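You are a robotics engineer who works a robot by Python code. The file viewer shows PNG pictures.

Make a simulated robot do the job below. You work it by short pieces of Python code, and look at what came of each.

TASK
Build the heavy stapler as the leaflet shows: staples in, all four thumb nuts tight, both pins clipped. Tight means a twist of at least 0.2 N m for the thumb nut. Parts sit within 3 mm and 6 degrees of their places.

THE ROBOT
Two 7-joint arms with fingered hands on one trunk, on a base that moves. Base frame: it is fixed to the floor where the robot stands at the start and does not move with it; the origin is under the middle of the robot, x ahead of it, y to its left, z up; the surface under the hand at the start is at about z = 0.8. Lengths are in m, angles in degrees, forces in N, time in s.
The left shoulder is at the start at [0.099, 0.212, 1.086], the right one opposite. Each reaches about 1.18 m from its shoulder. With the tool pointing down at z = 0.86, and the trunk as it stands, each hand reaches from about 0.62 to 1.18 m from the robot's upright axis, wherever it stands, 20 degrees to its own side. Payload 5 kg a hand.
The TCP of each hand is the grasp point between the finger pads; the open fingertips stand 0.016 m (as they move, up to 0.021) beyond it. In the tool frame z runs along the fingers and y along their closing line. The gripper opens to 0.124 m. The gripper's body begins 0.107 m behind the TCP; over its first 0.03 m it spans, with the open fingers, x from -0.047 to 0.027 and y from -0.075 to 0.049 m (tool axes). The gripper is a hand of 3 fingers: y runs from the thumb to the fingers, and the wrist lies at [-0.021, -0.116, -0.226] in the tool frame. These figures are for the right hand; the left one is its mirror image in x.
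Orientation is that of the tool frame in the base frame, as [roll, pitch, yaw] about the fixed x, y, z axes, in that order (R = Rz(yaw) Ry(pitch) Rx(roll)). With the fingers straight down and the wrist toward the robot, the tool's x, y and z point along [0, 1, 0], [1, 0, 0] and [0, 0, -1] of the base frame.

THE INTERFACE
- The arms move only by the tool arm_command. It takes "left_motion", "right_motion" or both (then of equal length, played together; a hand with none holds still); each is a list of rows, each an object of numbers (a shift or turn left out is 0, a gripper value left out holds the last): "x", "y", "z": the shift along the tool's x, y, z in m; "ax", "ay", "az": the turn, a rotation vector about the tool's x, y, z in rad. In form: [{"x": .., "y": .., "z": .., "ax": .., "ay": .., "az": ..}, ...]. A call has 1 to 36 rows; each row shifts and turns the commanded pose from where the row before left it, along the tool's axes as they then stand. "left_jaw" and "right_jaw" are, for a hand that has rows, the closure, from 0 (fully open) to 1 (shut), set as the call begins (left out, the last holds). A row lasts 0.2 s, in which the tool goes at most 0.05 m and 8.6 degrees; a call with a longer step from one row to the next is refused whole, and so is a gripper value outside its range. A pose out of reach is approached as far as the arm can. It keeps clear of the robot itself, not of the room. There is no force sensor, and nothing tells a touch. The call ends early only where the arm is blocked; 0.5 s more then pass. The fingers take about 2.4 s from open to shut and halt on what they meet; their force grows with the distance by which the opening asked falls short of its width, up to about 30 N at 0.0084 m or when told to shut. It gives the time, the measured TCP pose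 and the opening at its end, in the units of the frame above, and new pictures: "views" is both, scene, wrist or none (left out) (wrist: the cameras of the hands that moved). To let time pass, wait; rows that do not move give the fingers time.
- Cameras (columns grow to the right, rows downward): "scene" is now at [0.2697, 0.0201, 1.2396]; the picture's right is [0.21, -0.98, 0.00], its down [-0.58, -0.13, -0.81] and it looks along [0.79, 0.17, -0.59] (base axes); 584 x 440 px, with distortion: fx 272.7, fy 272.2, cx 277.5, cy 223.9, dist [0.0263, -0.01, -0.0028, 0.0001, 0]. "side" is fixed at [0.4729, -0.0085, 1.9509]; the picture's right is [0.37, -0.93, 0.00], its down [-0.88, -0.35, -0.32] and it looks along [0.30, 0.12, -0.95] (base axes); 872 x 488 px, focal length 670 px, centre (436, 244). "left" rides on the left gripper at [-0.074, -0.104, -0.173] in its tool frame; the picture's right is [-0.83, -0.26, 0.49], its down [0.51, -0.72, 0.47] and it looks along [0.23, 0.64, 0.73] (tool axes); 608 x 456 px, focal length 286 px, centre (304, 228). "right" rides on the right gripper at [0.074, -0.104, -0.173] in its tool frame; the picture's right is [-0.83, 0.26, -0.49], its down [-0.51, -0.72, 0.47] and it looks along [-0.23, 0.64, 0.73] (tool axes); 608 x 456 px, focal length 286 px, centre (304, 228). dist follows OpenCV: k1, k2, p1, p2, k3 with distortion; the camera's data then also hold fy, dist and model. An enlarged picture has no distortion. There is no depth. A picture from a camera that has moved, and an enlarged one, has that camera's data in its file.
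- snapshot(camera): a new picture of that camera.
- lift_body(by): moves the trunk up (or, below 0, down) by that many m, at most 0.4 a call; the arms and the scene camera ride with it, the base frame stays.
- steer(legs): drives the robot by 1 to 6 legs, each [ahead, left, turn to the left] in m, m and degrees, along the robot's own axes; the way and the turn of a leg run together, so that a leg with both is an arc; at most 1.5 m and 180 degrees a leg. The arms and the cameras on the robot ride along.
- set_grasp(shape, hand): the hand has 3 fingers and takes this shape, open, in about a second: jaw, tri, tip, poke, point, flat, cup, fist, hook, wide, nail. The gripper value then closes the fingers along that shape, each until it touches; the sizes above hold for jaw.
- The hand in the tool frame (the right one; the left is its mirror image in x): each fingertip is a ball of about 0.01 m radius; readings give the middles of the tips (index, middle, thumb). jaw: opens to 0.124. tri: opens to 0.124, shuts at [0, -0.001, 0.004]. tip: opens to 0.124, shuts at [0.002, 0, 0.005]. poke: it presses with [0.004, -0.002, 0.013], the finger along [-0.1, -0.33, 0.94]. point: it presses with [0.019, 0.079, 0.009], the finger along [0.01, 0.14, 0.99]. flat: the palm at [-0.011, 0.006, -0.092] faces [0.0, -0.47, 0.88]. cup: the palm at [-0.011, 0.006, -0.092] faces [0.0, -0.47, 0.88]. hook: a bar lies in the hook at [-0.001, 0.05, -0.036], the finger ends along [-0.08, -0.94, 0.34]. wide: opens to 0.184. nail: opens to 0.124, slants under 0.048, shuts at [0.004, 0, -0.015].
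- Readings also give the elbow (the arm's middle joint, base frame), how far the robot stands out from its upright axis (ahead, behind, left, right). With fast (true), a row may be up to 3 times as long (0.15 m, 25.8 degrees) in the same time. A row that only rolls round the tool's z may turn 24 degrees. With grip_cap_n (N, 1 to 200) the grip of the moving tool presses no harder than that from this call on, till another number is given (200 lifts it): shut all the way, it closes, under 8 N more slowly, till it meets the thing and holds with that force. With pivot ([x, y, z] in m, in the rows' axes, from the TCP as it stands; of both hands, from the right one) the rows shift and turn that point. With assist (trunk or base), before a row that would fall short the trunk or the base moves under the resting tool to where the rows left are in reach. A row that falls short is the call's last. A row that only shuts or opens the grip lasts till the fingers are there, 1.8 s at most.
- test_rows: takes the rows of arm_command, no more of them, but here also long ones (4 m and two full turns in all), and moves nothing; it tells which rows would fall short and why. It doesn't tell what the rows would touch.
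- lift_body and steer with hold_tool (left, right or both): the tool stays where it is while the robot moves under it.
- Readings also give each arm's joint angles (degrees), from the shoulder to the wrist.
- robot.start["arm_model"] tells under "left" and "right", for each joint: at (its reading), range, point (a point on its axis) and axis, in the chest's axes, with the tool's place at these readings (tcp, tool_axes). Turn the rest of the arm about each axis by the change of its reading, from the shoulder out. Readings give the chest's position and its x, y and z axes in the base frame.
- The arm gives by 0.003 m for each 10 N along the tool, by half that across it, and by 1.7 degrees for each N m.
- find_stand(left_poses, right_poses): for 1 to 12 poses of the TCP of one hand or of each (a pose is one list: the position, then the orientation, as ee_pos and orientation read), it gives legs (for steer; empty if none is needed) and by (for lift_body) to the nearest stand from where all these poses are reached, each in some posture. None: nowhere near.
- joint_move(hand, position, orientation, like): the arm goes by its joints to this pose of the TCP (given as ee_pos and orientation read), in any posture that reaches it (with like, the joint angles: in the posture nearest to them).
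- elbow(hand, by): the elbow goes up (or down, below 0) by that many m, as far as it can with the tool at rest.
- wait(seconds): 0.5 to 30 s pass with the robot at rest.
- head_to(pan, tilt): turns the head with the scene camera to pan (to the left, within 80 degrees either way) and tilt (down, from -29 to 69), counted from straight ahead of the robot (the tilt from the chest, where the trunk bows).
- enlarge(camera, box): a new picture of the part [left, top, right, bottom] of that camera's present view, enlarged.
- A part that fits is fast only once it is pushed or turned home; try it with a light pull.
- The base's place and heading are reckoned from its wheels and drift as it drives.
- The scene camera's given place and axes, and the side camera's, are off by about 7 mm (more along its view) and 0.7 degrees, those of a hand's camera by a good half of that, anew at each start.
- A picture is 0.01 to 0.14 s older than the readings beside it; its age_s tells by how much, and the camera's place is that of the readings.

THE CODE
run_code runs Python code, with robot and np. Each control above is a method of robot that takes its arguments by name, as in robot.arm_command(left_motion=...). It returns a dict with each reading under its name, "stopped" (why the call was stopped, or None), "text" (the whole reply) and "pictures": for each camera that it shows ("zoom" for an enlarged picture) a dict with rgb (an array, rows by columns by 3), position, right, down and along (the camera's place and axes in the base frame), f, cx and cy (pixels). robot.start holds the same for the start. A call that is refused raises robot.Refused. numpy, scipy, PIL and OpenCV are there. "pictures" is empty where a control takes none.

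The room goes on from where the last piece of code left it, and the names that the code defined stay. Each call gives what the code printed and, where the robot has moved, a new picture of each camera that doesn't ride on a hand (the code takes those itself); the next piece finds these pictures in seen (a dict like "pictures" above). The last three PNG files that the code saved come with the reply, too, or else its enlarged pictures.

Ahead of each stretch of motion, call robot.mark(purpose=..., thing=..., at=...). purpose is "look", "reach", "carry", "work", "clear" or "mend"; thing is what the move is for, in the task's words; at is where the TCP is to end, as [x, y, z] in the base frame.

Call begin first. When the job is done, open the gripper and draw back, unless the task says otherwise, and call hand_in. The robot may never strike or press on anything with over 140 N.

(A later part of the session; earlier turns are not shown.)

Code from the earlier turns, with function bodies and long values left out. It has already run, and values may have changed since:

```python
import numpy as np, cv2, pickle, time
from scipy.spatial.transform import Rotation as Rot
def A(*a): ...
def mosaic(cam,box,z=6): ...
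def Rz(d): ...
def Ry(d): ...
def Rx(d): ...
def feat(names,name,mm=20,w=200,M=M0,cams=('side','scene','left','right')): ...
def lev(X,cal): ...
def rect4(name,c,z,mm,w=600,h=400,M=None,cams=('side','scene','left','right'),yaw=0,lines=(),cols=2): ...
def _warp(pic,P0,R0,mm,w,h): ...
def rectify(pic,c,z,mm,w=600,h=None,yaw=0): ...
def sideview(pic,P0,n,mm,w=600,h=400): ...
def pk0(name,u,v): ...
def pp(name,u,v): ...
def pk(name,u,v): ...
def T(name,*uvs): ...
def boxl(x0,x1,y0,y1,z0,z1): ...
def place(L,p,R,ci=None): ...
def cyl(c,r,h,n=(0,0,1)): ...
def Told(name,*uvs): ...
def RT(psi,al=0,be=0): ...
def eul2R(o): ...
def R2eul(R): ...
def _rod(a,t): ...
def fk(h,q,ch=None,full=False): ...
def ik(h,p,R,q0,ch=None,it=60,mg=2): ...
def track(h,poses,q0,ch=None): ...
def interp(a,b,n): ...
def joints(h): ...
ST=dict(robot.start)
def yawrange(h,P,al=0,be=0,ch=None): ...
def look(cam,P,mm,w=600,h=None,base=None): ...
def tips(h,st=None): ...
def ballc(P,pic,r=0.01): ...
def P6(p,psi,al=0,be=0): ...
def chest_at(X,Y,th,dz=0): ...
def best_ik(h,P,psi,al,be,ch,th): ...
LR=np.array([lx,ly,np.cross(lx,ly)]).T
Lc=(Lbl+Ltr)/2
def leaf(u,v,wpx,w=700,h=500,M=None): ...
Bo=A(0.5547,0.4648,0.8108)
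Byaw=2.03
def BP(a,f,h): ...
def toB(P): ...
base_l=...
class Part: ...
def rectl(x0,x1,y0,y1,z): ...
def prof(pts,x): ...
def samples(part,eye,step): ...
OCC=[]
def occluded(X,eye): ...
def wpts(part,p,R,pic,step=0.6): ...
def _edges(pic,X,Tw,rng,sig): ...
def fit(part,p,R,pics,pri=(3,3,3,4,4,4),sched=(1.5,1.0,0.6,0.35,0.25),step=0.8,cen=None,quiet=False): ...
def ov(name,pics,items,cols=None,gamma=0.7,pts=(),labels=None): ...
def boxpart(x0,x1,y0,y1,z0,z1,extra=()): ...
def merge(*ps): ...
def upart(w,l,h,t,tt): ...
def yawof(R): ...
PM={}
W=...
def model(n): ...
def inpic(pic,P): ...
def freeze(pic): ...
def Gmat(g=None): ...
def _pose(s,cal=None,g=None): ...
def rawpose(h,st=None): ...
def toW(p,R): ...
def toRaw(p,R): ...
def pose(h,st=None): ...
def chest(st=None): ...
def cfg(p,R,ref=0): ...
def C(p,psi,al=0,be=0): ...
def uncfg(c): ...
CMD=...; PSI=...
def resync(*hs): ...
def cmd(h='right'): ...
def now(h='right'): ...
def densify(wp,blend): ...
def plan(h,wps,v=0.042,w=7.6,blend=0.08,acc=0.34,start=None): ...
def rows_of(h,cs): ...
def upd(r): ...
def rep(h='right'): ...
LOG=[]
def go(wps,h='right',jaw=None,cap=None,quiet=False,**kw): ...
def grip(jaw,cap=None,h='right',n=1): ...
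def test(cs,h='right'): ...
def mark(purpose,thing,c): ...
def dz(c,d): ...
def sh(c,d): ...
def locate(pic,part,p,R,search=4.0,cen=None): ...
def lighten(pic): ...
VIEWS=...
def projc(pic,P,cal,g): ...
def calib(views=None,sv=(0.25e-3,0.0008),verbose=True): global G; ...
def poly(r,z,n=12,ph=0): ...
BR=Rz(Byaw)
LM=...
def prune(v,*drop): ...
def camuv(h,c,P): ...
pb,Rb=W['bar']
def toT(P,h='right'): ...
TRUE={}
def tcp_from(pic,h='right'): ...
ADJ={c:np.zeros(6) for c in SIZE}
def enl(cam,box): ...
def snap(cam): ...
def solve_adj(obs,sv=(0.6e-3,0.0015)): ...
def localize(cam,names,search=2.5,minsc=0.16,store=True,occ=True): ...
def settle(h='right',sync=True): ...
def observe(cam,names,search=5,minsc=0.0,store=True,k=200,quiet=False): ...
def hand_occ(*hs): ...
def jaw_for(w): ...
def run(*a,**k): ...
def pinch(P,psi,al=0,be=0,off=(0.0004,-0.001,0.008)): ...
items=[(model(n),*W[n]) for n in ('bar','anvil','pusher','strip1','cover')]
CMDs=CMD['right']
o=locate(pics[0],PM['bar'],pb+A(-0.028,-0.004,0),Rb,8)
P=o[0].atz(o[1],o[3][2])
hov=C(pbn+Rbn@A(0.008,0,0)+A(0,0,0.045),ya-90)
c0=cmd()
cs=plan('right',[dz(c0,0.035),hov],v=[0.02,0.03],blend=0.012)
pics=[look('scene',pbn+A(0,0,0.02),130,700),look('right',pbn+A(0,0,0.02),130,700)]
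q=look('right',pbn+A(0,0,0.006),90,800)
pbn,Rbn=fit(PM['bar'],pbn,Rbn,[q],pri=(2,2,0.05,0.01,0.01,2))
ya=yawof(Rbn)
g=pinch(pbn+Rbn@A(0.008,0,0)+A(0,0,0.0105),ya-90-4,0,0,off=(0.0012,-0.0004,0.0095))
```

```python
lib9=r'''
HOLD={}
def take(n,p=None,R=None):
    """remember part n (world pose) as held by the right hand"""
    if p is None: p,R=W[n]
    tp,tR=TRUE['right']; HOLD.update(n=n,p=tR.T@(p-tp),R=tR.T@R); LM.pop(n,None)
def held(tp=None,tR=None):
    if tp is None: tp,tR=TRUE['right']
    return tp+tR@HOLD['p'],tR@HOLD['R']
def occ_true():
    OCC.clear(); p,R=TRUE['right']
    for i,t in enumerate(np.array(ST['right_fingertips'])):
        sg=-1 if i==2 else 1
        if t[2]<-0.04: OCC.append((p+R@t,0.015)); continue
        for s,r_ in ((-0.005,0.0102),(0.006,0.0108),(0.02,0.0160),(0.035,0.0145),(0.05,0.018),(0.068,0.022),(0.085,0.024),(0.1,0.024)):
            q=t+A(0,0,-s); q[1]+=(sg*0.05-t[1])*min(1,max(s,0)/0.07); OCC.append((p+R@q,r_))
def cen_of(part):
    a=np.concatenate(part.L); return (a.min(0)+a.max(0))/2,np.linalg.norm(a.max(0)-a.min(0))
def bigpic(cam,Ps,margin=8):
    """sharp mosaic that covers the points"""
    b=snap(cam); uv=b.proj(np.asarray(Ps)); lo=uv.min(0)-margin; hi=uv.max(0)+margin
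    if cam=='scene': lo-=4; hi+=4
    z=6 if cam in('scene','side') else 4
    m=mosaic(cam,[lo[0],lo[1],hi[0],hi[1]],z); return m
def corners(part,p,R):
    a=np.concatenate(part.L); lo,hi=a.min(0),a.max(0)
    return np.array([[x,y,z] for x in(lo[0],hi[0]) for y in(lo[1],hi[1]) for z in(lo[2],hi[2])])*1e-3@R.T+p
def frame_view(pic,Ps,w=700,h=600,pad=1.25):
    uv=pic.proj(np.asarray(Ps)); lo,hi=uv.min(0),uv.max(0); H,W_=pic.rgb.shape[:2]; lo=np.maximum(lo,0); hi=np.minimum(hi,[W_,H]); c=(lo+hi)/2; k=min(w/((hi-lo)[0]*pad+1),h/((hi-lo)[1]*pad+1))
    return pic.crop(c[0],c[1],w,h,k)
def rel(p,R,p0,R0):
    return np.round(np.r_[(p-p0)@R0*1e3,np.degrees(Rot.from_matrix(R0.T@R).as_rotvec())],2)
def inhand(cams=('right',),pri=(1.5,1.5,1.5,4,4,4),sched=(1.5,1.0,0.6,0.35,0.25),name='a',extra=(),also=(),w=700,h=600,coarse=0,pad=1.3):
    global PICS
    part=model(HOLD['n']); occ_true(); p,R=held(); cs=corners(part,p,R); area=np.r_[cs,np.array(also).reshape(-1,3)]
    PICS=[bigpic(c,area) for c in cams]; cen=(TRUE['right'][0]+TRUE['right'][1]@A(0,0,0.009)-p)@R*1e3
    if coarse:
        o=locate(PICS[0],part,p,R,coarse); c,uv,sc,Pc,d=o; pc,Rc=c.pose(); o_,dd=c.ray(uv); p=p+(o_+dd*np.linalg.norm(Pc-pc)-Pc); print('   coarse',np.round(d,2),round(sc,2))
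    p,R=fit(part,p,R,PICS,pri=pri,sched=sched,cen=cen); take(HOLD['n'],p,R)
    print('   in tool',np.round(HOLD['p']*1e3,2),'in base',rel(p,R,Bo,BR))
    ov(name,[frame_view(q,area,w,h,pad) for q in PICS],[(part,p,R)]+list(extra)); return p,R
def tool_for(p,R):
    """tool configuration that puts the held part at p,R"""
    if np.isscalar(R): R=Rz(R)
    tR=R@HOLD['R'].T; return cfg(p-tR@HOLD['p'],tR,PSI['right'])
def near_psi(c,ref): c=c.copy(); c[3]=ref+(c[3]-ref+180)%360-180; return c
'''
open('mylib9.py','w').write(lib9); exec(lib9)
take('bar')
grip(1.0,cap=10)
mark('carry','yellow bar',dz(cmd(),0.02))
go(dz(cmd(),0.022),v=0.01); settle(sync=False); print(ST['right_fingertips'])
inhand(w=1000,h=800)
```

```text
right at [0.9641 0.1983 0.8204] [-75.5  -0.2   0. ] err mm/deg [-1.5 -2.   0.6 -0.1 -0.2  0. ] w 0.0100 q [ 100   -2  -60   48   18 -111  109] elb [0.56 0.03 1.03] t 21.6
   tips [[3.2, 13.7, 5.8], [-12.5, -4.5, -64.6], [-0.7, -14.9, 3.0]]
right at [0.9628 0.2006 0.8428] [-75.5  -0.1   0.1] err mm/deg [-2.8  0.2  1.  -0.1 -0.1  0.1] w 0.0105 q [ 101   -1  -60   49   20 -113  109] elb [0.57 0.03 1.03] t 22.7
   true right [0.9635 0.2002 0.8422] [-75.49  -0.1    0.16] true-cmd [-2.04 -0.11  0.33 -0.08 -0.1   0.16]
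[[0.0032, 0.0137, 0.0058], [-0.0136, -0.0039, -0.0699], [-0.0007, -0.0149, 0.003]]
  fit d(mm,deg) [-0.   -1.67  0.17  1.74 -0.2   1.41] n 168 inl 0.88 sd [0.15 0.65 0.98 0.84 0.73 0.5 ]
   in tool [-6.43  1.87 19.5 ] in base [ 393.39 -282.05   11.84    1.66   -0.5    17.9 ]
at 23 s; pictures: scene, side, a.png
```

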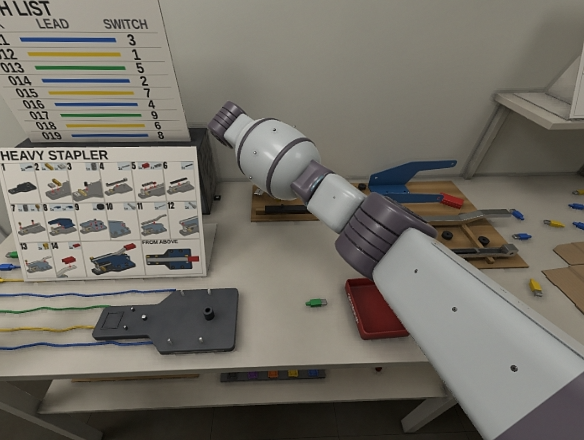

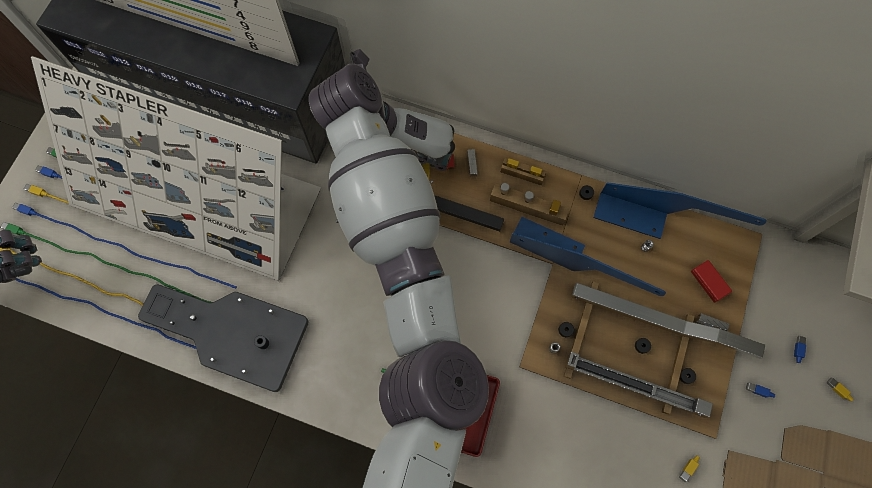

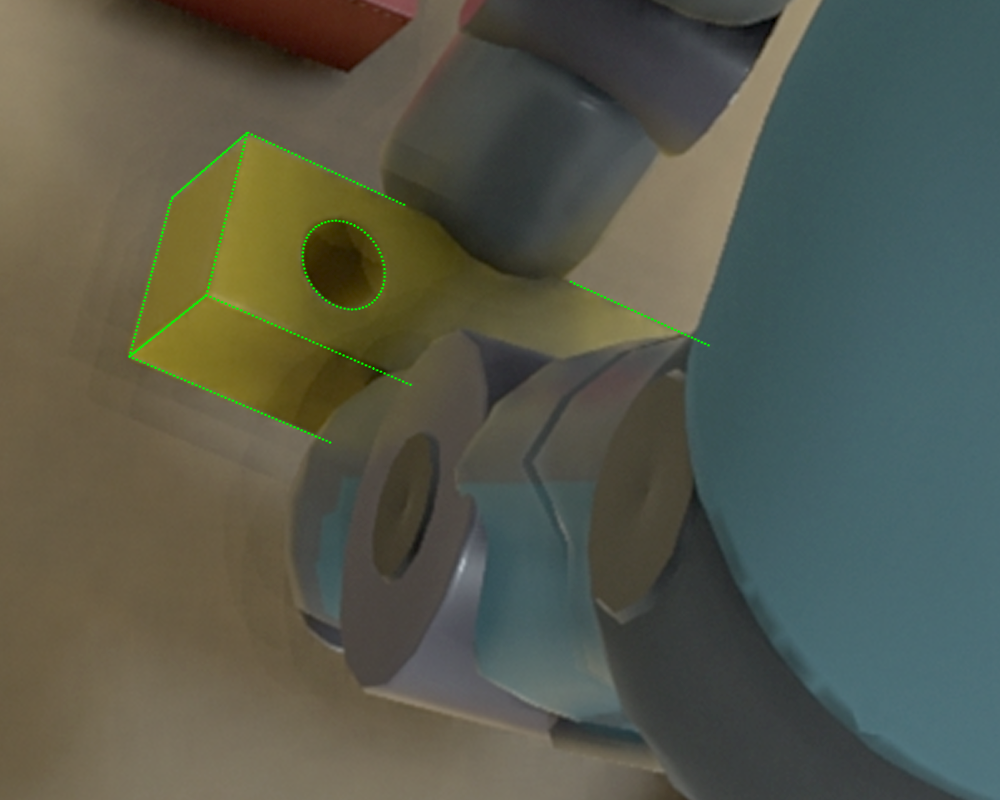

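```python
lib10=r'''
def _boxd(P,c,R,hs): q=np.abs((P-c)@R)-hs; return np.linalg.norm(np.maximum(q,0),axis=-1)+np.minimum(q.max(-1),0)
OB={'leaflet':(Lc,LR,A(0.212,0.152,0.004)),'wall':(A(1.20,0.05,1.2),Rz(2),A(0.1,2,1)),'switch':(A(1.0,0.63,0.885),Rz(2),A(0.095,0.23,0.09)),'table':(A(0.965,0.2,0.6968),Rz(2),A(0.5,2,0.1)),
    'nearframe':(A(0.879,-0.128,0.845),Rz(-4.4),A(0.003,0.135,0.045)),'farframe':(A(1.049,-0.254,0.845),Rz(2.5),A(0.003,0.135,0.045)),'tray':(A(0.583,-0.02,0.81),Rz(5),A(0.066,0.053,0.014))}
HS=[((-0.021,-0.116,-0.226),0.06),((-0.02,-0.075,-0.165),0.04),((0.074,-0.104,-0.173),0.025),((-0.005,0.02,-0.09),0.035),((-0.005,-0.03,-0.12),0.038),((0,-0.05,-0.075),0.022),((0,0.045,-0.045),0.02),((0,-0.04,-0.04),0.015)]
def clear(cs,h='right',skip=(),show_=True):
    q=joints(h); best={}
    for k,c in enumerate(cs):
        p,R=uncfg(c); q,e=ik(h,p,R,q); P=fk(h,q,None,True)[2]; el,wr=P[3],P[5]
        S=[(p+R@(A(*t)*A(1 if h=='right' else -1,1,1)),r,'hand%d'%i) for i,(t,r) in enumerate(HS)]+[(wr+(el-wr)*s,r,'fore') for s,r in((0.15,0.05),(0.3,0.075),(0.45,0.08),(0.6,0.055),(0.8,0.055))]+[(el,0.075,'elbow')]+[(p+R@A(0,0,0.009),0.012,'tip')]
        for n,o in OB.items():
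            if n in skip: continue
            for X,r,nm in S:
                if n=='table' and nm=='tip': continue
                d=_boxd(X,*o)-r
                if d<best.get(n,(9,))[0]: best[n]=(round(float(d),3),nm,k)
    if show_: print('   clear',{n:b for n,b in best.items() if b[0]<0.08},'q',np.round(q).astype(int),'ikerr',round(e,4))
    return best
'''
open('mylib10.py','w').write(lib10); exec(lib10)
seat={'bar':(BP(0,30,0),Rz(Byaw+180)),'anvil':(BP(0,65,0),BR),'spring1':(BP(0,0,0),BR),'mag':(BP(0,0,24),BR)}
tg=near_psi(tool_for(*seat['bar']),90); print(tg); hov=dz(tg,0.020)
c0=cmd()
cs=plan('right',[C(A(0.95,0.175,0.90),-65),C(A(0.72,0.18,0.93),10),sh(dz(hov,0.055),A(0.0,-0.03,0)),hov],v=[0.042,0.042,0.042,0.02],blend=[0.05,0.15,0.05]); test(cs); clear(cs)
```

```text
[ 0.5469  0.4928  0.8302 86.6159  1.5159 -0.4368]
27 rows: every row is in reach
right fingertips at the last pose, as now bent (base frame): [[0.541, 0.507, 0.85], [0.555, 0.487, 0.925], [0.542, 0.478, 0.852]]
   clear {'leaflet': (0.048, 'hand0', 0), 'wall': (0.059, 'hand2', 0), 'switch': (0.069, 'hand2', 0), 'table': (0.076, 'hand6', 0)} q [100  11 -82 109  65 -62   9] ikerr 0.0
at 23 s; pictures: scene, side
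```

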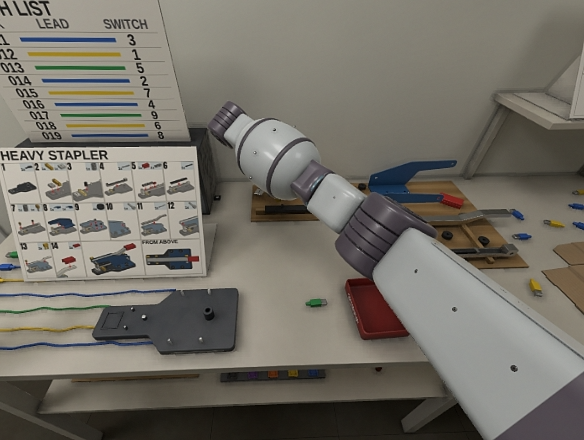

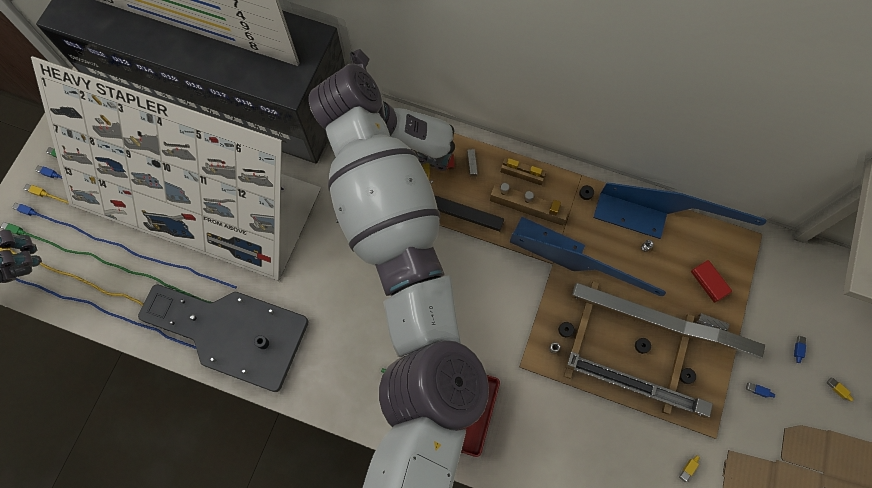

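```python
mark('carry','yellow bar',tg)
run(right=cs)
PM['pocket']=Part([rectl(-15.5,15.5,-13.5,13.5,2),rectl(-18.5,18.5,-16.5,16.5,2)]); LM['pocket']=(PM['pocket'],BP(0,65,0),BR)
p1,l1=localize('right',['sprpin','barpN','studNF','studNR','post','pocket'],search=3.5)
p2,l2=localize('left',['post','sprpin','barpF','barpN','pocket'],search=3)
ov('b',p1+p2,list(LM.values()),cols=7,labels=l1+l2)
settle()
BASE=Part(base_l)
p,R=inhand(cams=('right','left'),extra=[(BASE,Bo,BR)],also=[BP(20,30,0),BP(-20,30,0),BP(0,0,0)])
```

```text
right at [0.5463 0.4925 0.8501] [86.2  1.5 -0.5] err mm/deg [-0.6 -0.3 -0.1 -0.4 -0.1 -0.1] w 0.0106 q [ 98  10 -80 109  64 -64   8] elb [ 0.55 -0.06  1.  ] t 28.4
   right  sprpin(-1.01,-0.57|0.38) x-barpN(1.75,-3.50|0.14) studNF(-0.71,-0.76|0.45)
   adj right [ 0.72  0.28 -0.53] [-0.03  0.05 -0.03] res {'sprpin': 0.06, 'studNF': 0.04}
   left  post(-1.21,-1.33|0.36) x-sprpin(-0.68,-0.81|0.14) barpF(-0.84,-1.16|0.18) barpN(-0.82,-1.07|0.26) pocket(0.34,0.25|0.33)
   adj left [ 0.13  0.37 -0.01] [-0.06  0.08  0.1 ] res {'post': 0.05, 'barpF': 0.06, 'barpN': 0.02, 'pocket': 1.7}
   true right [0.5471 0.4918 0.8511] [86.33  1.39 -0.62] true-cmd [ 0.21 -0.95  0.9  -0.29 -0.13 -0.18]
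  fit d(mm,deg) [-0.47 -0.35  0.51 -0.57  0.31 -0.45] n 426 inl 0.65 sd [0.07 0.08 0.06 0.51 0.13 0.26]
   in tool [-5.95  1.34 19.02] in base [ -0.29  28.47  21.37   0.25   1.11 179.26]
at 28 s; pictures: scene, side, b.png, a.png
```

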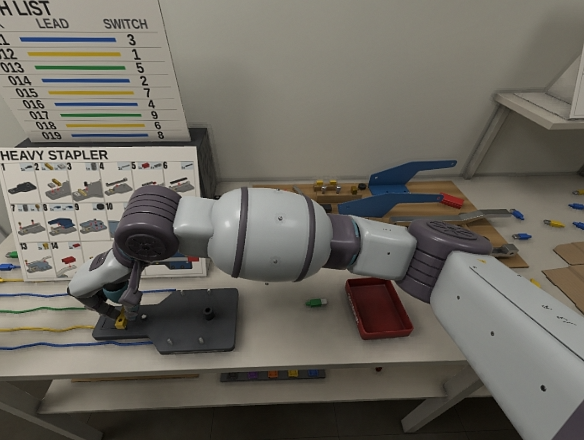

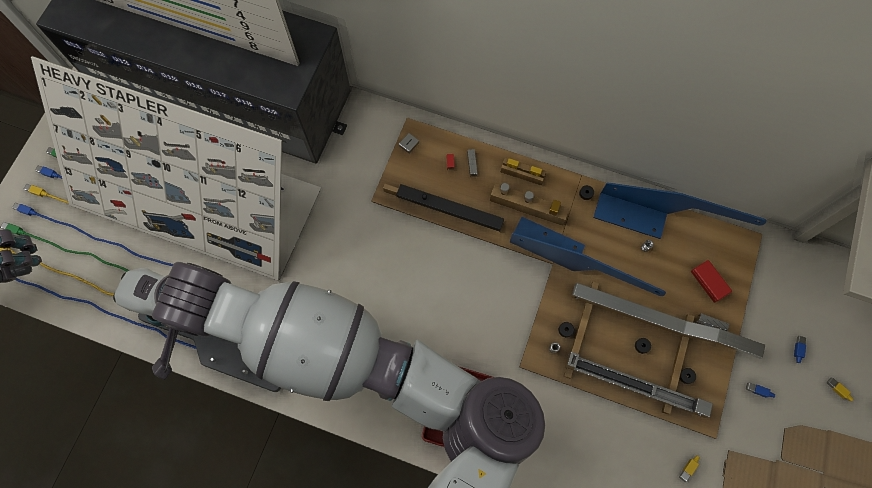

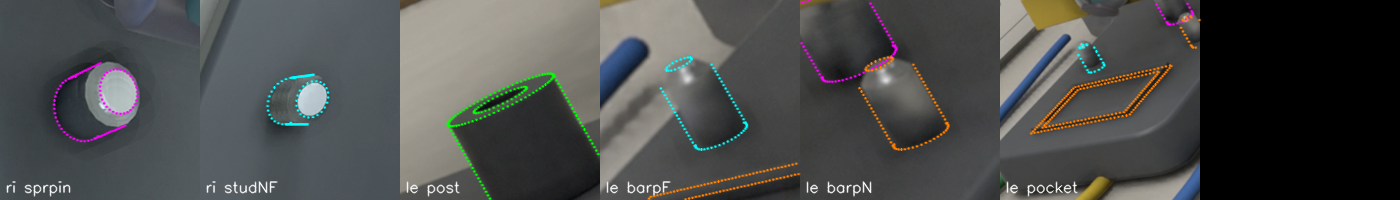

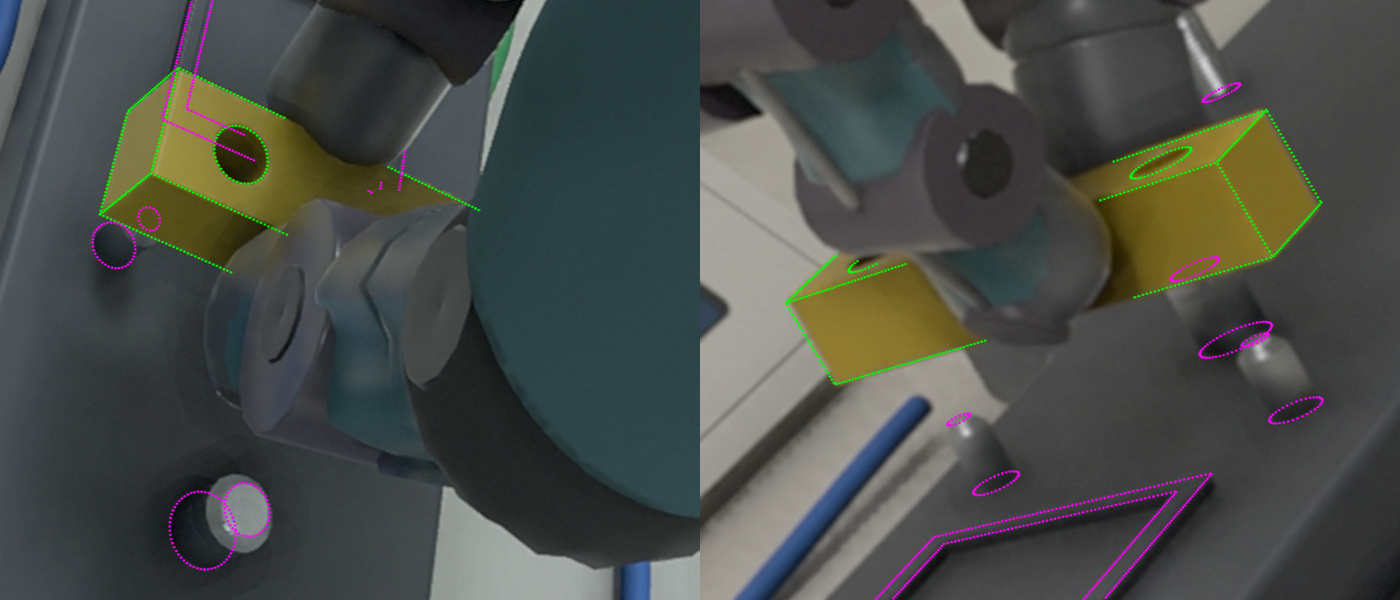

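```python
prune(VIEWS[-1],'pocket'); LM.pop('pocket')
tg=tool_for(*seat['bar'])
go([dz(tg,0.013),dz(tg,0.0015)],v=[0.005,0.003],blend=0.003)
localize('right',['sprpin','studNF'],search=2.5); localize('left',['post','sprpin','barpF','barpN','studFF'],search=1.8); settle(sync=False)
p,R=inhand(cams=('right','left'),extra=[(BASE,Bo,BR)],also=[BP(20,30,0),BP(-20,30,0),BP(0,0,0)])
```

```text
right at [0.5479 0.4939 0.8301] [86.9  1.9 -0.4] err mm/deg [ 0.5  0.9 -1.1 -0.2 -0.2  0.3] w 0.0131 q [ 96  11 -80 108  63 -63   7] elb [ 0.55 -0.07  0.98] t 29.9
   right  studNF(0.01,1.01|0.44)
   adj right [-0.13 -0.6   0.34] [ 0.04 -0.    0.02] res {'studNF': 0.02}
   left  post(-1.23,-1.24|0.36) x-barpF(1.22,-1.44|0.16) x-barpN(1.25,-1.75|0.14)
   adj left [ 0.34  0.46 -0.13] [-0.07  0.07  0.06] res {'post': 0.02}
   true right [0.5476 0.4934 0.8307] [87.19  1.94 -0.59] true-cmd [ 0.29  0.33 -0.49  0.12 -0.16  0.13]
  fit d(mm,deg) [-0.96 -0.03  1.32 -3.67  0.35 -0.18] n 403 inl 0.71 sd [0.07 0.08 0.07 0.51 0.14 0.27]
   in tool [-4.99  0.65 17.77] in base [ -0.78  29.64   2.21   0.97   5.97 179.84]
at 30 s; pictures: scene, side, a.png
```

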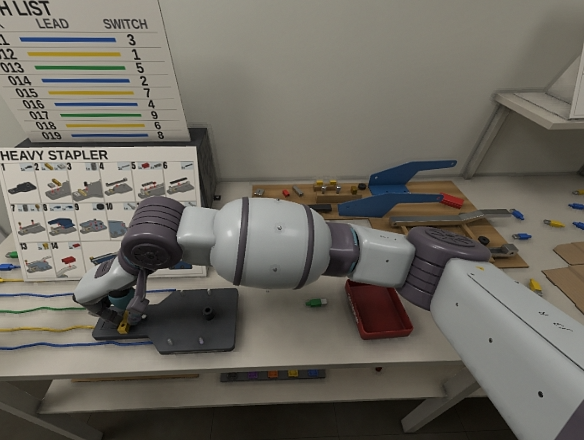

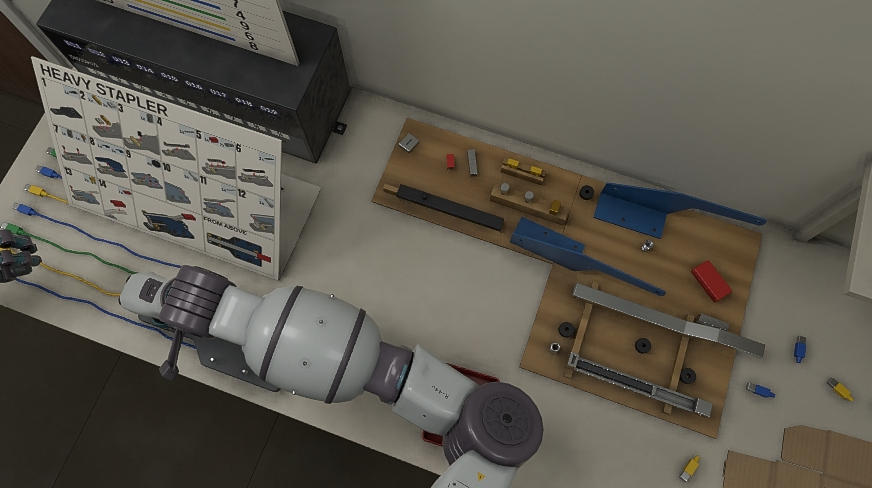

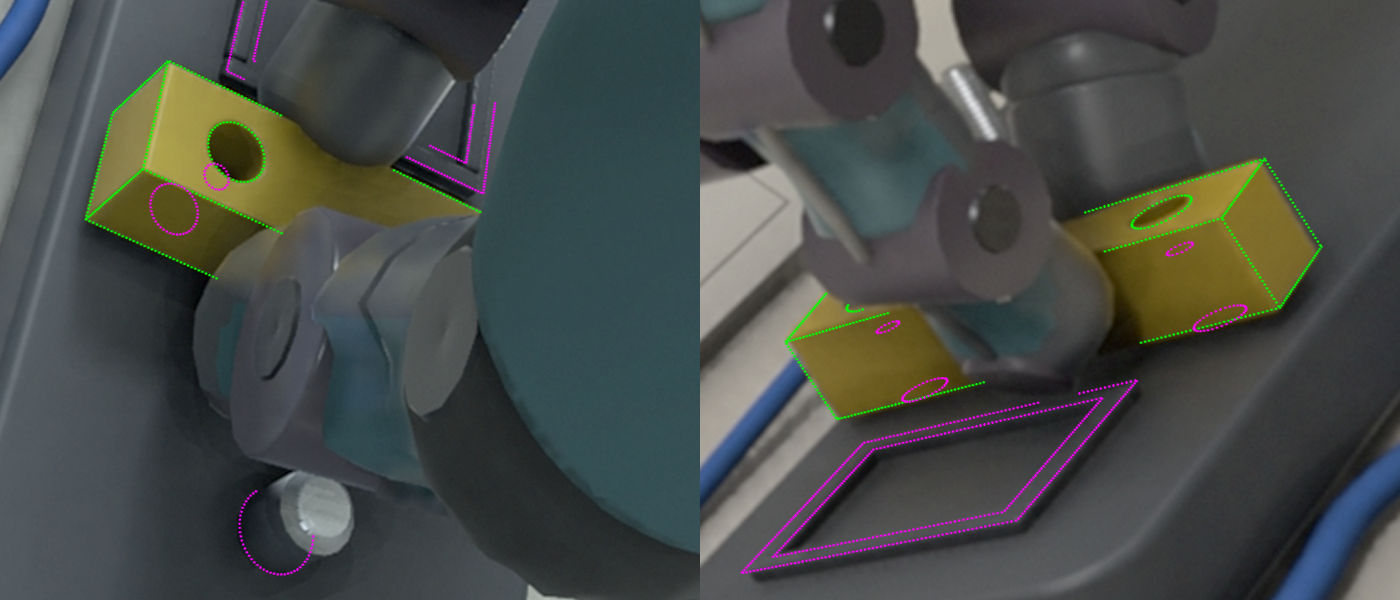

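```python
VIEWS.pop(); VIEWS.pop()
c0=cmd(); mark('clear','yellow bar',dz(c0,0.02))
run(right=[sh(c0,A(0,0.0005,0)),sh(c0,A(0,0.001,0)),sh(c0,A(0,0.001,0.0005))]+plan('right',[sh(c0,A(0,0.001,0.02))],v=0.01,start=sh(c0,A(0,0.001,0.0005))),rj=jaw_for(0.019))
localize('left',['post','studFF','studFR'],search=1.8,store=False); localize('scene',['post','studNF','studNR'],search=2); settle(sync=False)
def check(n,p0,R0,cams=('left','scene','right'),name='a',pri=(1,1,2,3,3,2),sched=(1.2,0.8,0.5,0.3),also=(),extra=(),w=466,h=466,start=None,pad=1.3):
    global PICS
    occ_true(); part=model(n); area=np.r_[corners(part,p0,R0),np.array(also).reshape(-1,3)]
    PICS=[bigpic(c,area) for c in cams]; s=start or (p0,R0)
    p,R=fit(part,*s,PICS,pri=pri,sched=sched,cen=cen_of(part)[0]); print('   %s off its seat (mm,deg):'%n,np.round(np.r_[(p-p0)@BR*1e3,np.degrees(Rot.from_matrix(R@R0.T).as_rotvec())@BR],2))
    ov(name,[frame_view(q,area,w,h,pad) for q in PICS],[(part,p,R)]+list(extra)); return p,R
check('bar',*seat['bar'],cams=('left','scene'),w=700,h=500,extra=[(BASE,Bo,BR)]); print(ST['right_fingertips'])
```

```text
right at [0.5465 0.4949 0.8505] [86.9  1.9 -0.4] err mm/deg [-0.8  0.8 -0.7 -0.2 -0.2  0.3] w 0.0216 q [ 97  10 -79 109  64 -64   7] elb [ 0.55 -0.06  1.  ] t 32.2
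   left  post(-1.07,-1.32|0.37) x-studFF(-0.92,-1.67|0.22)
   adj left [ 0.3   0.48 -0.1 ] [-0.07  0.06  0.06] res {'post': 0.02}
   scene  post(-0.00,-0.04|0.27) studNF(-0.06,0.03|0.46) studNR(-0.01,0.01|0.58)
   adj scene [-0.04  0.05  0.13] [-0.  0.  0.] res {'post': 0.03, 'studNF': 0.03, 'studNR': 0.01}
   true right [0.5472 0.493  0.8504] [87.09  1.92 -0.52] true-cmd [-0.19 -1.02 -0.8   0.02 -0.18  0.19]
  fit d(mm,deg) [-0.45  0.3   0.45 -1.29 -0.03 -0.05] n 547 inl 0.66 sd [0.07 0.08 0.05 0.39 0.13 0.23]
   bar off its seat (mm,deg): [-0.44  0.17  0.45 -1.29  0.01 -0.05]
[[0.002, 0.02, 0.0049], [-0.0128, -0.0049, -0.0604], [-0.0004, -0.0202, 0.0046]]
at 32 s; pictures: scene, side, a.png
```

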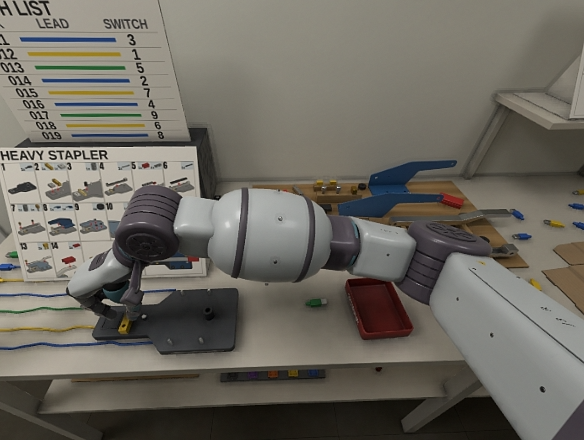

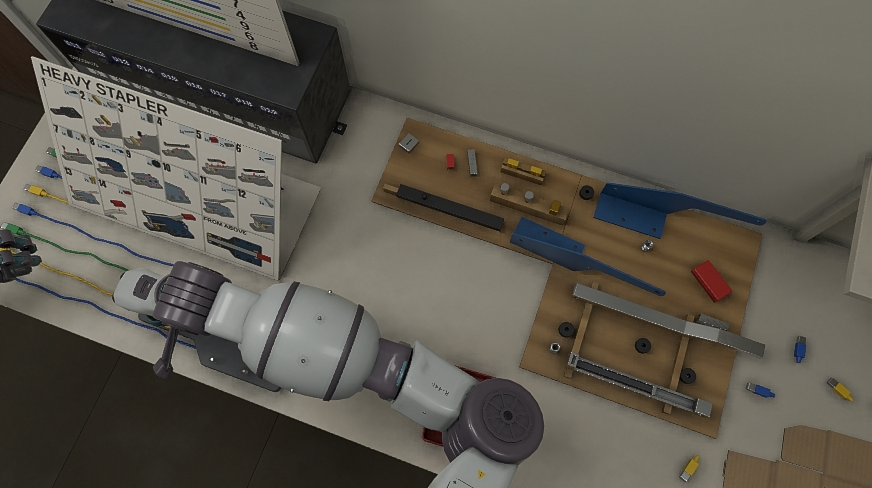

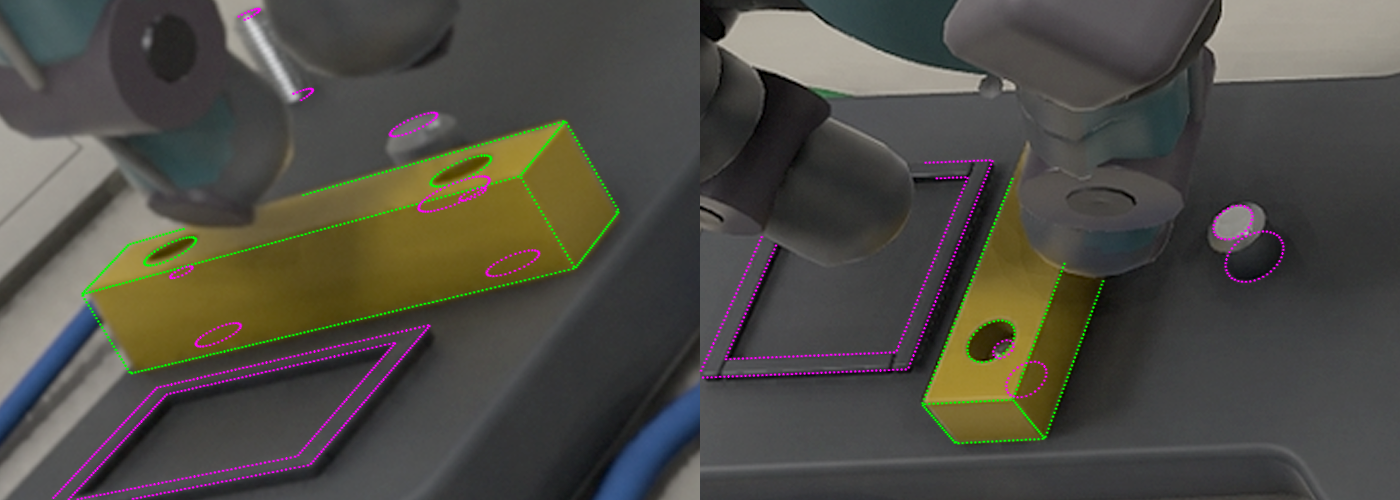

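```python
before=PICS
c=C(BP(0,30,13)+A(0,0,0.019),92,0,0)
mark('work','yellow bar',c)
run(right=plan('right',[dz(c,0.006)],v=0.004),rj=1.0,quiet=True); 
go(dz(c,-0.003),v=0.003); settle(sync=False); print(ST['right_fingertips'])
localize('left',['post'],search=2.2,store=False); localize('scene',['post','studNF','studNR'],search=2,store=False)
check('bar',*seat['bar'],cams=('left','scene'),w=700,h=500,extra=[(BASE,Bo,BR)])
```

```text
right at [0.5533 0.4953 0.8407] [92.3 -0.1  0.2] err mm/deg [-0.3  0.5  0.9  0.3 -0.1  0.2] w 0.0002 q [ 98   9 -80 105  70 -64  -1] elb [ 0.56 -0.06  1.  ] t 34.9
   true right [0.5536 0.4948 0.8415] [92.34 -0.07  0.16] true-cmd [-0.07 -0.01  1.65  0.34 -0.07  0.16]
[[0.0034, 0.0079, 0.0062], [-0.0135, -0.0037, -0.0645], [-0.0001, -0.008, 0.0038]]
   left  post(-1.19,-1.28|0.32)
   adj left [ 0.33  0.47 -0.12] [-0.07  0.06  0.06] res {'post': 0.02}
   scene  post(-0.04,-0.01|0.32) studNF(-0.09,0.02|0.39) studNR(-0.01,0.12|0.52)
   adj scene [-0.04  0.03  0.16] [ 0.    0.   -0.01] res {'post': 0.05, 'studNF': 0.03, 'studNR': 0.08}
  fit d(mm,deg) [-0.47  0.17  0.31 -1.28  0.06 -0.35] n 492 inl 0.76 sd [0.07 0.09 0.05 0.4  0.13 0.24]
   bar off its seat (mm,deg): [-0.47  0.04  0.31 -1.28  0.11 -0.35]
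at 35 s; pictures: scene, side, a.png
```

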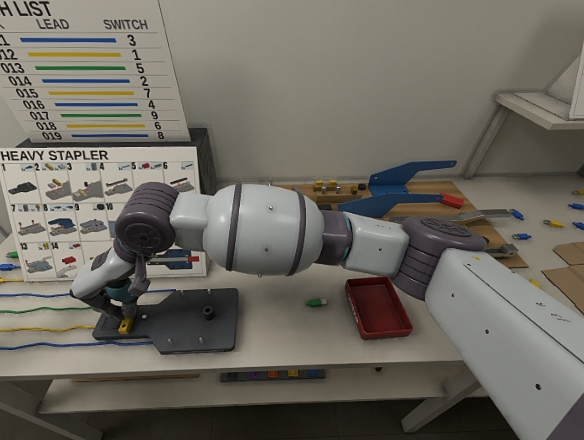

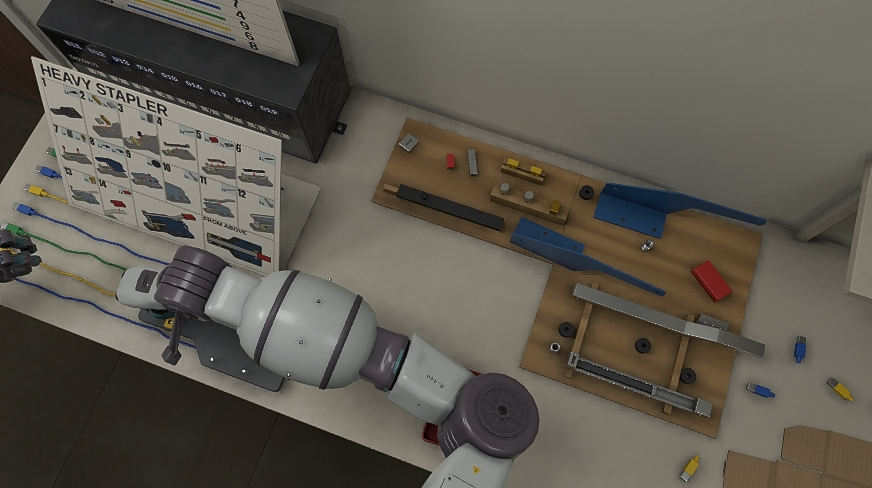

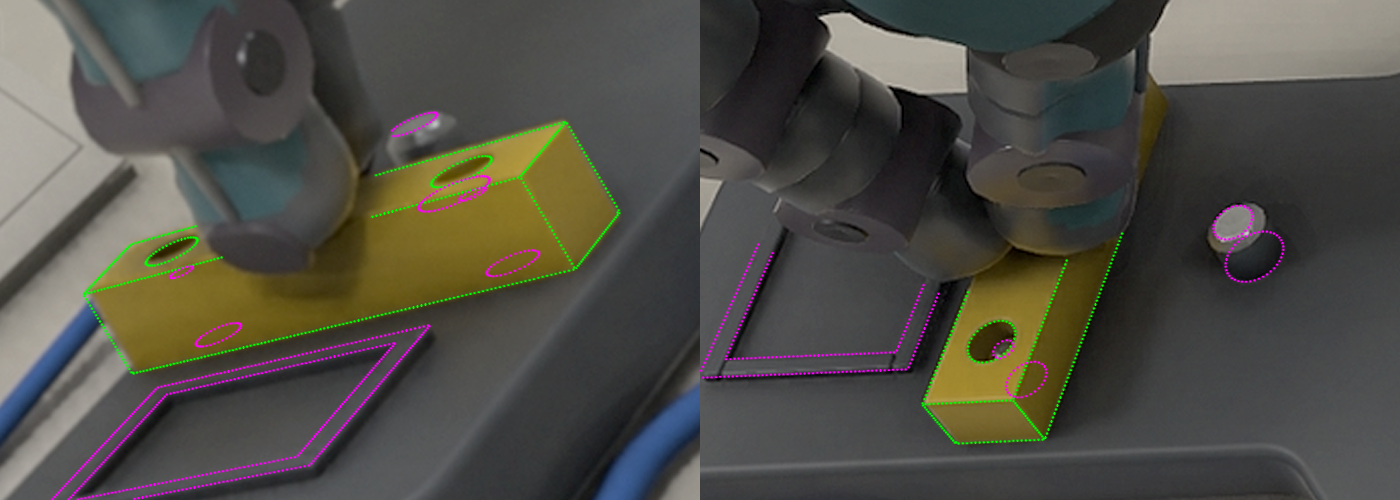

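```python
W['bar']=(BP(-0.3,30.05,0.15),Rz(Byaw+180)); LM['bar']=(PM['bar'],*W['bar'])
OB['switch']=(A(0.997,0.63,0.897),Rz(2),A(0.097,0.231,0.10))
pa,Ra=W['anvil']
gA=pinch(pa+A(0,0,0.0098),yawof(Ra)-3.5,0,10,off=(0.0011,-0.0004,0.0095)); hov=dz(gA,0.022); print(gA)
c0=cmd()
cs=plan('right',[sh(c0,A(0,-0.01,0.07)),C(A(0.70,0.20,0.93),30,0,5),sh(dz(hov,0.05),A(-0.03,-0.03,0)),hov],v=[0.03,0.042,0.042,0.025],blend=[0.04,0.15,0.05]); b=clear(cs)
assert min(v[0] for k,v in b.items() if k!='table')>0.025
mark('reach','anvil',gA)
run(right=cs,rj=jaw_for(0.042))
localize('right',['anvil','pusher','strip1'],search=3.5); localize('scene',['post','studNF','bar','nutB'],search=2,store=False); settle()
ov('a',[look('scene',pa+A(0,0,0.015),110,700),look('right',pa+A(0,0,0.015),110,700)],[(model(n),*W[n]) for n in ('anvil','pusher','strip1','cover')],pts=tips('right')); print(ST['right_fingertips'])
```

```text
[  1.0038   0.2469   0.8188 -20.1269   0.      10.    ]
   clear {'leaflet': (0.063, 'hand6', 8), 'wall': (0.03, 'hand6', 21), 'switch': (0.053, 'hand2', 21), 'table': (0.068, 'hand6', 21)} q [101  13 -69  67  33 -76  76] ikerr 0.0
right at [1.0043 0.2488 0.8383] [-19.9  -0.5   9.8] err mm/deg [ 0.5  1.9 -2.4  0.2 -0.5 -0.2] w 0.0417 q [100  12 -69  67  33 -76  75] elb [ 0.56 -0.08  1.02] t 39.7
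   right  anvil(0.24,0.56|0.26)
   adj right [-0.17 -0.37  0.09] [ 0.03 -0.01  0.  ] res {'anvil': 0.02}
   scene  post(-0.05,-0.03|0.38) studNF(-0.20,0.13|0.39) bar(-0.64,-0.04|0.60) x-nutB(-0.23,0.19|0.12)
   adj scene [-0.43  0.18  0.64] [-0.    0.04 -0.01] res {'post': 0.1, 'studNF': 0.08, 'bar': 0.23}
   true right [1.0042 0.2487 0.8384] [-19.72  -0.5    9.94] true-cmd [ 0.39  1.78 -2.37  0.41 -0.5  -0.06]
[[0.0012, 0.0305, 0.0048], [-0.0127, -0.0042, -0.0576], [-0.0005, -0.0318, 0.0043]]
at 40 s; pictures: scene, side, a.png
```

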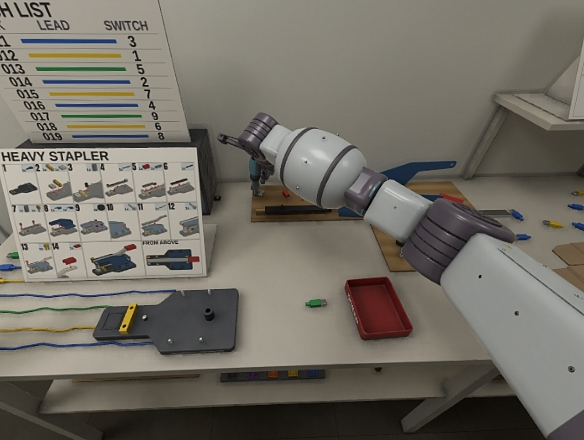

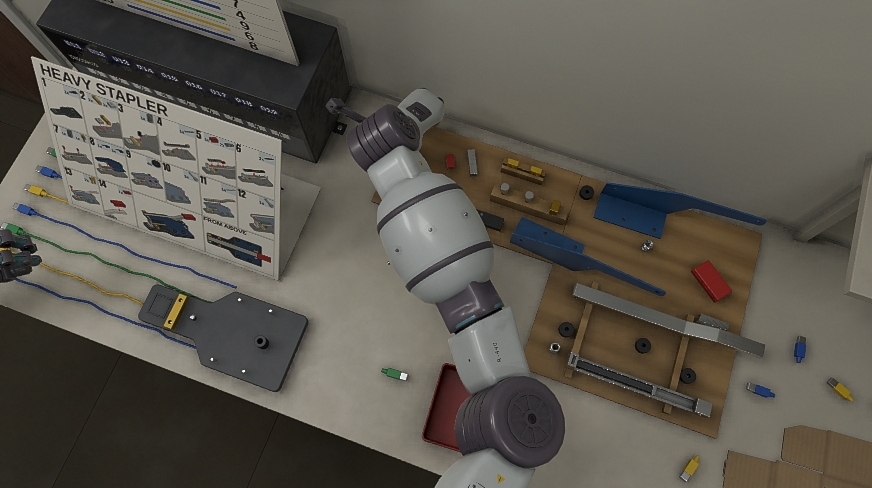

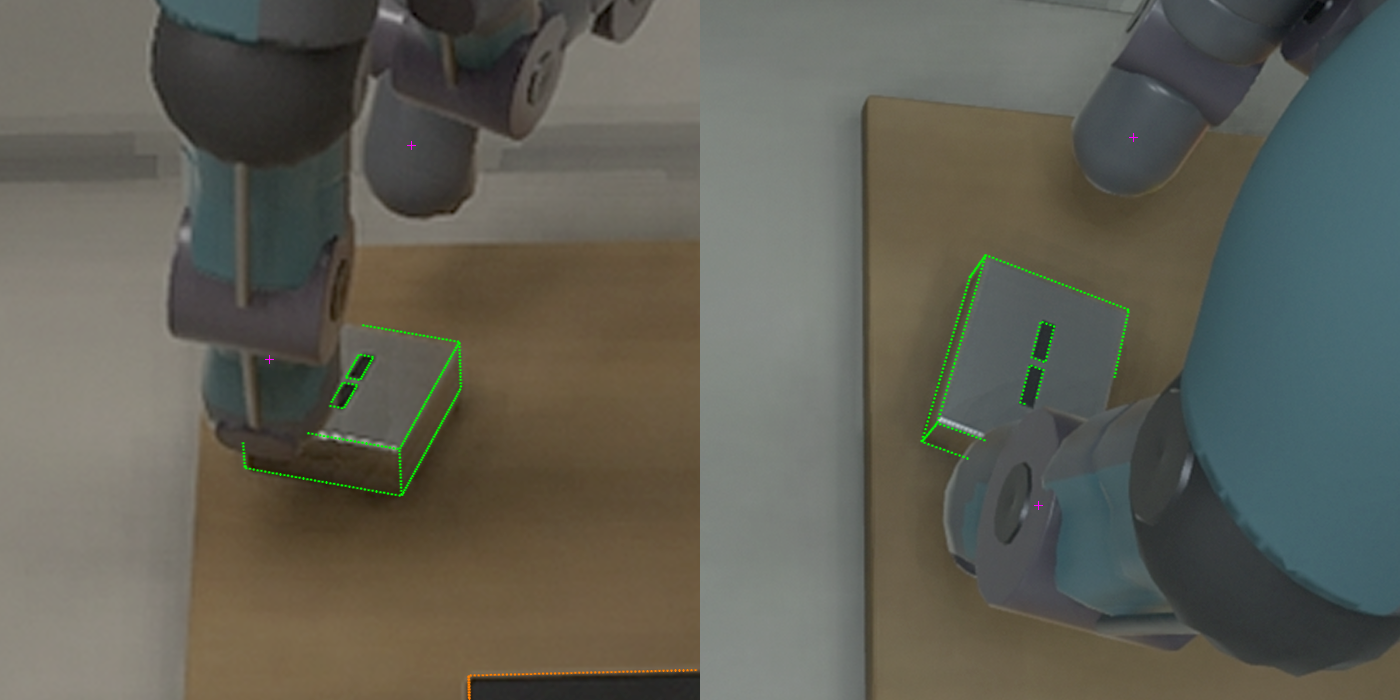

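```python
def verify(n,search=3.0,minsc=0.15):
    occ_true(); part=model(n); p,R=W[n]; c,size=cen_of(part); size=min(size,120)*1.25+2*search+6
    q=look('right',p+R@c*1e-3,size,int(size/0.125)); o=locate(q,part,p,R,search); print('   verify',n,np.round(o[4],2),'sc %.2f'%o[2])
    return o[2]>minsc and np.abs(o[4]).max()<search-0.3
def fix(n,others=(),search=3.0):
    """hand pose from the part to be taken (and neighbours)"""
    ADJ['right']=np.zeros(6); b=snap('right'); TRUE['right']=tcp_from(b); occ_true(); obs=[]
    for m in [n]+list(others):
        part,p,R=(model(m),*W[m]) if m in W else LM[m]; c,size=cen_of(part); Pc=p+R@c*1e-3
        u,v=b.proj(Pc)
        if not(15<u<593 and 15<v<441): continue
        size=size*1.25+2*search+6; q=look('right',Pc,size,int(size/0.125),base=b); o=locate(q,part,p,R,search)
        ok=o is not None and o[2]>0.15 and np.abs(o[4]).max()<search-0.2
        print('   ',m,None if o is None else (np.round(o[4],2),round(o[2],2)),'' if ok else 'REJECTED')
        if ok: obs.append((m,lighten(o[0]),o[1],o[3]))
        elif m==n: return False
    ADJ['right']=solve_adj(obs); return True
localize('side',['post','studFF','studFR','sprpin'],search=1.5); localize('scene',['post','studNF','studNR','studFF','sprpin','nutC'],search=2)
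W['bar']=check('bar',*seat['bar'],cams=('side','scene'),name='b',w=600,h=400,pri=(1,1,1,0.01,0.01,1)); LM['bar']=(PM['bar'],*W['bar'])
localize('left',['post','sprpin','bar','studFF','studFR'],search=2.2)
go([dz(gA,0.008),gA],v=[0.01,0.005])
assert fix('anvil'); settle(sync=False); take('anvil')
grip(1.0,cap=8)
mark('carry','anvil',dz(cmd(),0.02)); go(dz(cmd(),0.02),v=0.008); settle(sync=False); print(ST['right_fingertips'])
inhand(cams=('right','scene'))
```

```text
side  post(0.06,-0.03|0.49) studFF(-0.03,-0.08|0.38) studFR(0.13,-0.06|0.45) sprpin(-0.21,-0.11|0.48)
   adj side [-0.22  0.02  0.31] [-0.    0.01 -0.01] res {'post': 0.06, 'studFF': 0.02, 'studFR': 0.12, 'sprpin': 0.19}
   scene  post(-0.05,-0.03|0.38) studNF(-0.19,0.13|0.39) studNR(-0.05,0.06|0.44) studFF(-0.02,-0.26|0.47) sprpin(-0.09,0.05|0.45) x-nutC(0.97,-1.14|0.08)
   adj scene [0.01 0.03 0.47] [-0.01 -0.01 -0.  ] res {'post': 0.03, 'studNF': 0.13, 'studNR': 0.02, 'studFF': 0.23, 'sprpin': 0.07}
  fit d(mm,deg) [-0.51  0.5   0.4  -0.    0.    0.01] n 759 inl 0.66 sd [0.06 0.08 0.16 0.01 0.01 0.09]
   bar off its seat (mm,deg): [-0.49  0.52  0.4  -0.    0.    0.01]
   left  post(-1.22,-1.28|0.43) x-sprpin(-0.73,-1.32|0.15) bar(-0.49,-1.60|0.44) studFF(-0.83,-1.89|0.27) x-studFR(-1.00,-2.12|0.26)
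   adj left [-0.5   0.92 -0.43] [-0.06  0.11  0.08] res {'post': 0.38, 'bar': 0.14, 'studFF': 0.22}
right at [1.0028 0.2468 0.8185] [-20.4   0.   10.2] err mm/deg [-1.1 -0.1 -0.2 -0.2  0.   0.2] w 0.0417 q [ 99  12 -69  66  32 -74  76] elb [ 0.56 -0.08  1.02] t 40.8
    anvil (array([0.49, 0.25]), 0.29) 
   adj right [-0.36 -0.18  0.04] [ 0.01 -0.03  0.01] res {'anvil': 0.02}
   true right [1.0031 0.2478 0.8198] [-20.23   0.14  10.13] true-cmd [-0.76  0.93  1.   -0.1   0.14  0.13]
right at [1.0024 0.2473 0.8196] [-20.4  -0.1  10.2] err mm/deg [-1.5  0.4  0.9 -0.2 -0.1  0.2] w 0.0204 q [ 99  12 -69  66  32 -74  76] elb [ 0.56 -0.08  1.01] t 41.7
   tips [[2.2, 21.2, 6.0], [-12.7, -4.2, -57.6], [-0.5, -24.9, 3.9]]
right at [1.0033 0.2481 0.8379] [-20.4   0.   10.1] err mm/deg [-0.5  1.2 -0.8 -0.2  0.   0.1] w 0.0218 q [100  12 -69  68  33 -76  76] elb [ 0.56 -0.09  1.03] t 43.0
   true right [1.0021 0.2473 0.8392] [-20.24   0.14  10.15] true-cmd [-1.7   0.38  0.45 -0.11  0.14  0.15]
[[0.0026, 0.0213, 0.0048], [-0.0115, -0.0031, -0.0696], [0.0, -0.0242, 0.0042]]
  fit d(mm,deg) [ 0.13 -0.25  0.19  0.51  1.72 -1.  ] n 262 inl 0.73 sd [0.16 0.09 0.19 0.61 0.68 0.33]
   in tool [-1.61  0.46 19.81] in base [ 440.64 -231.67    8.62    0.31    1.77  -19.66]
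at 43 s; pictures: scene, side, b.png, a.png
```

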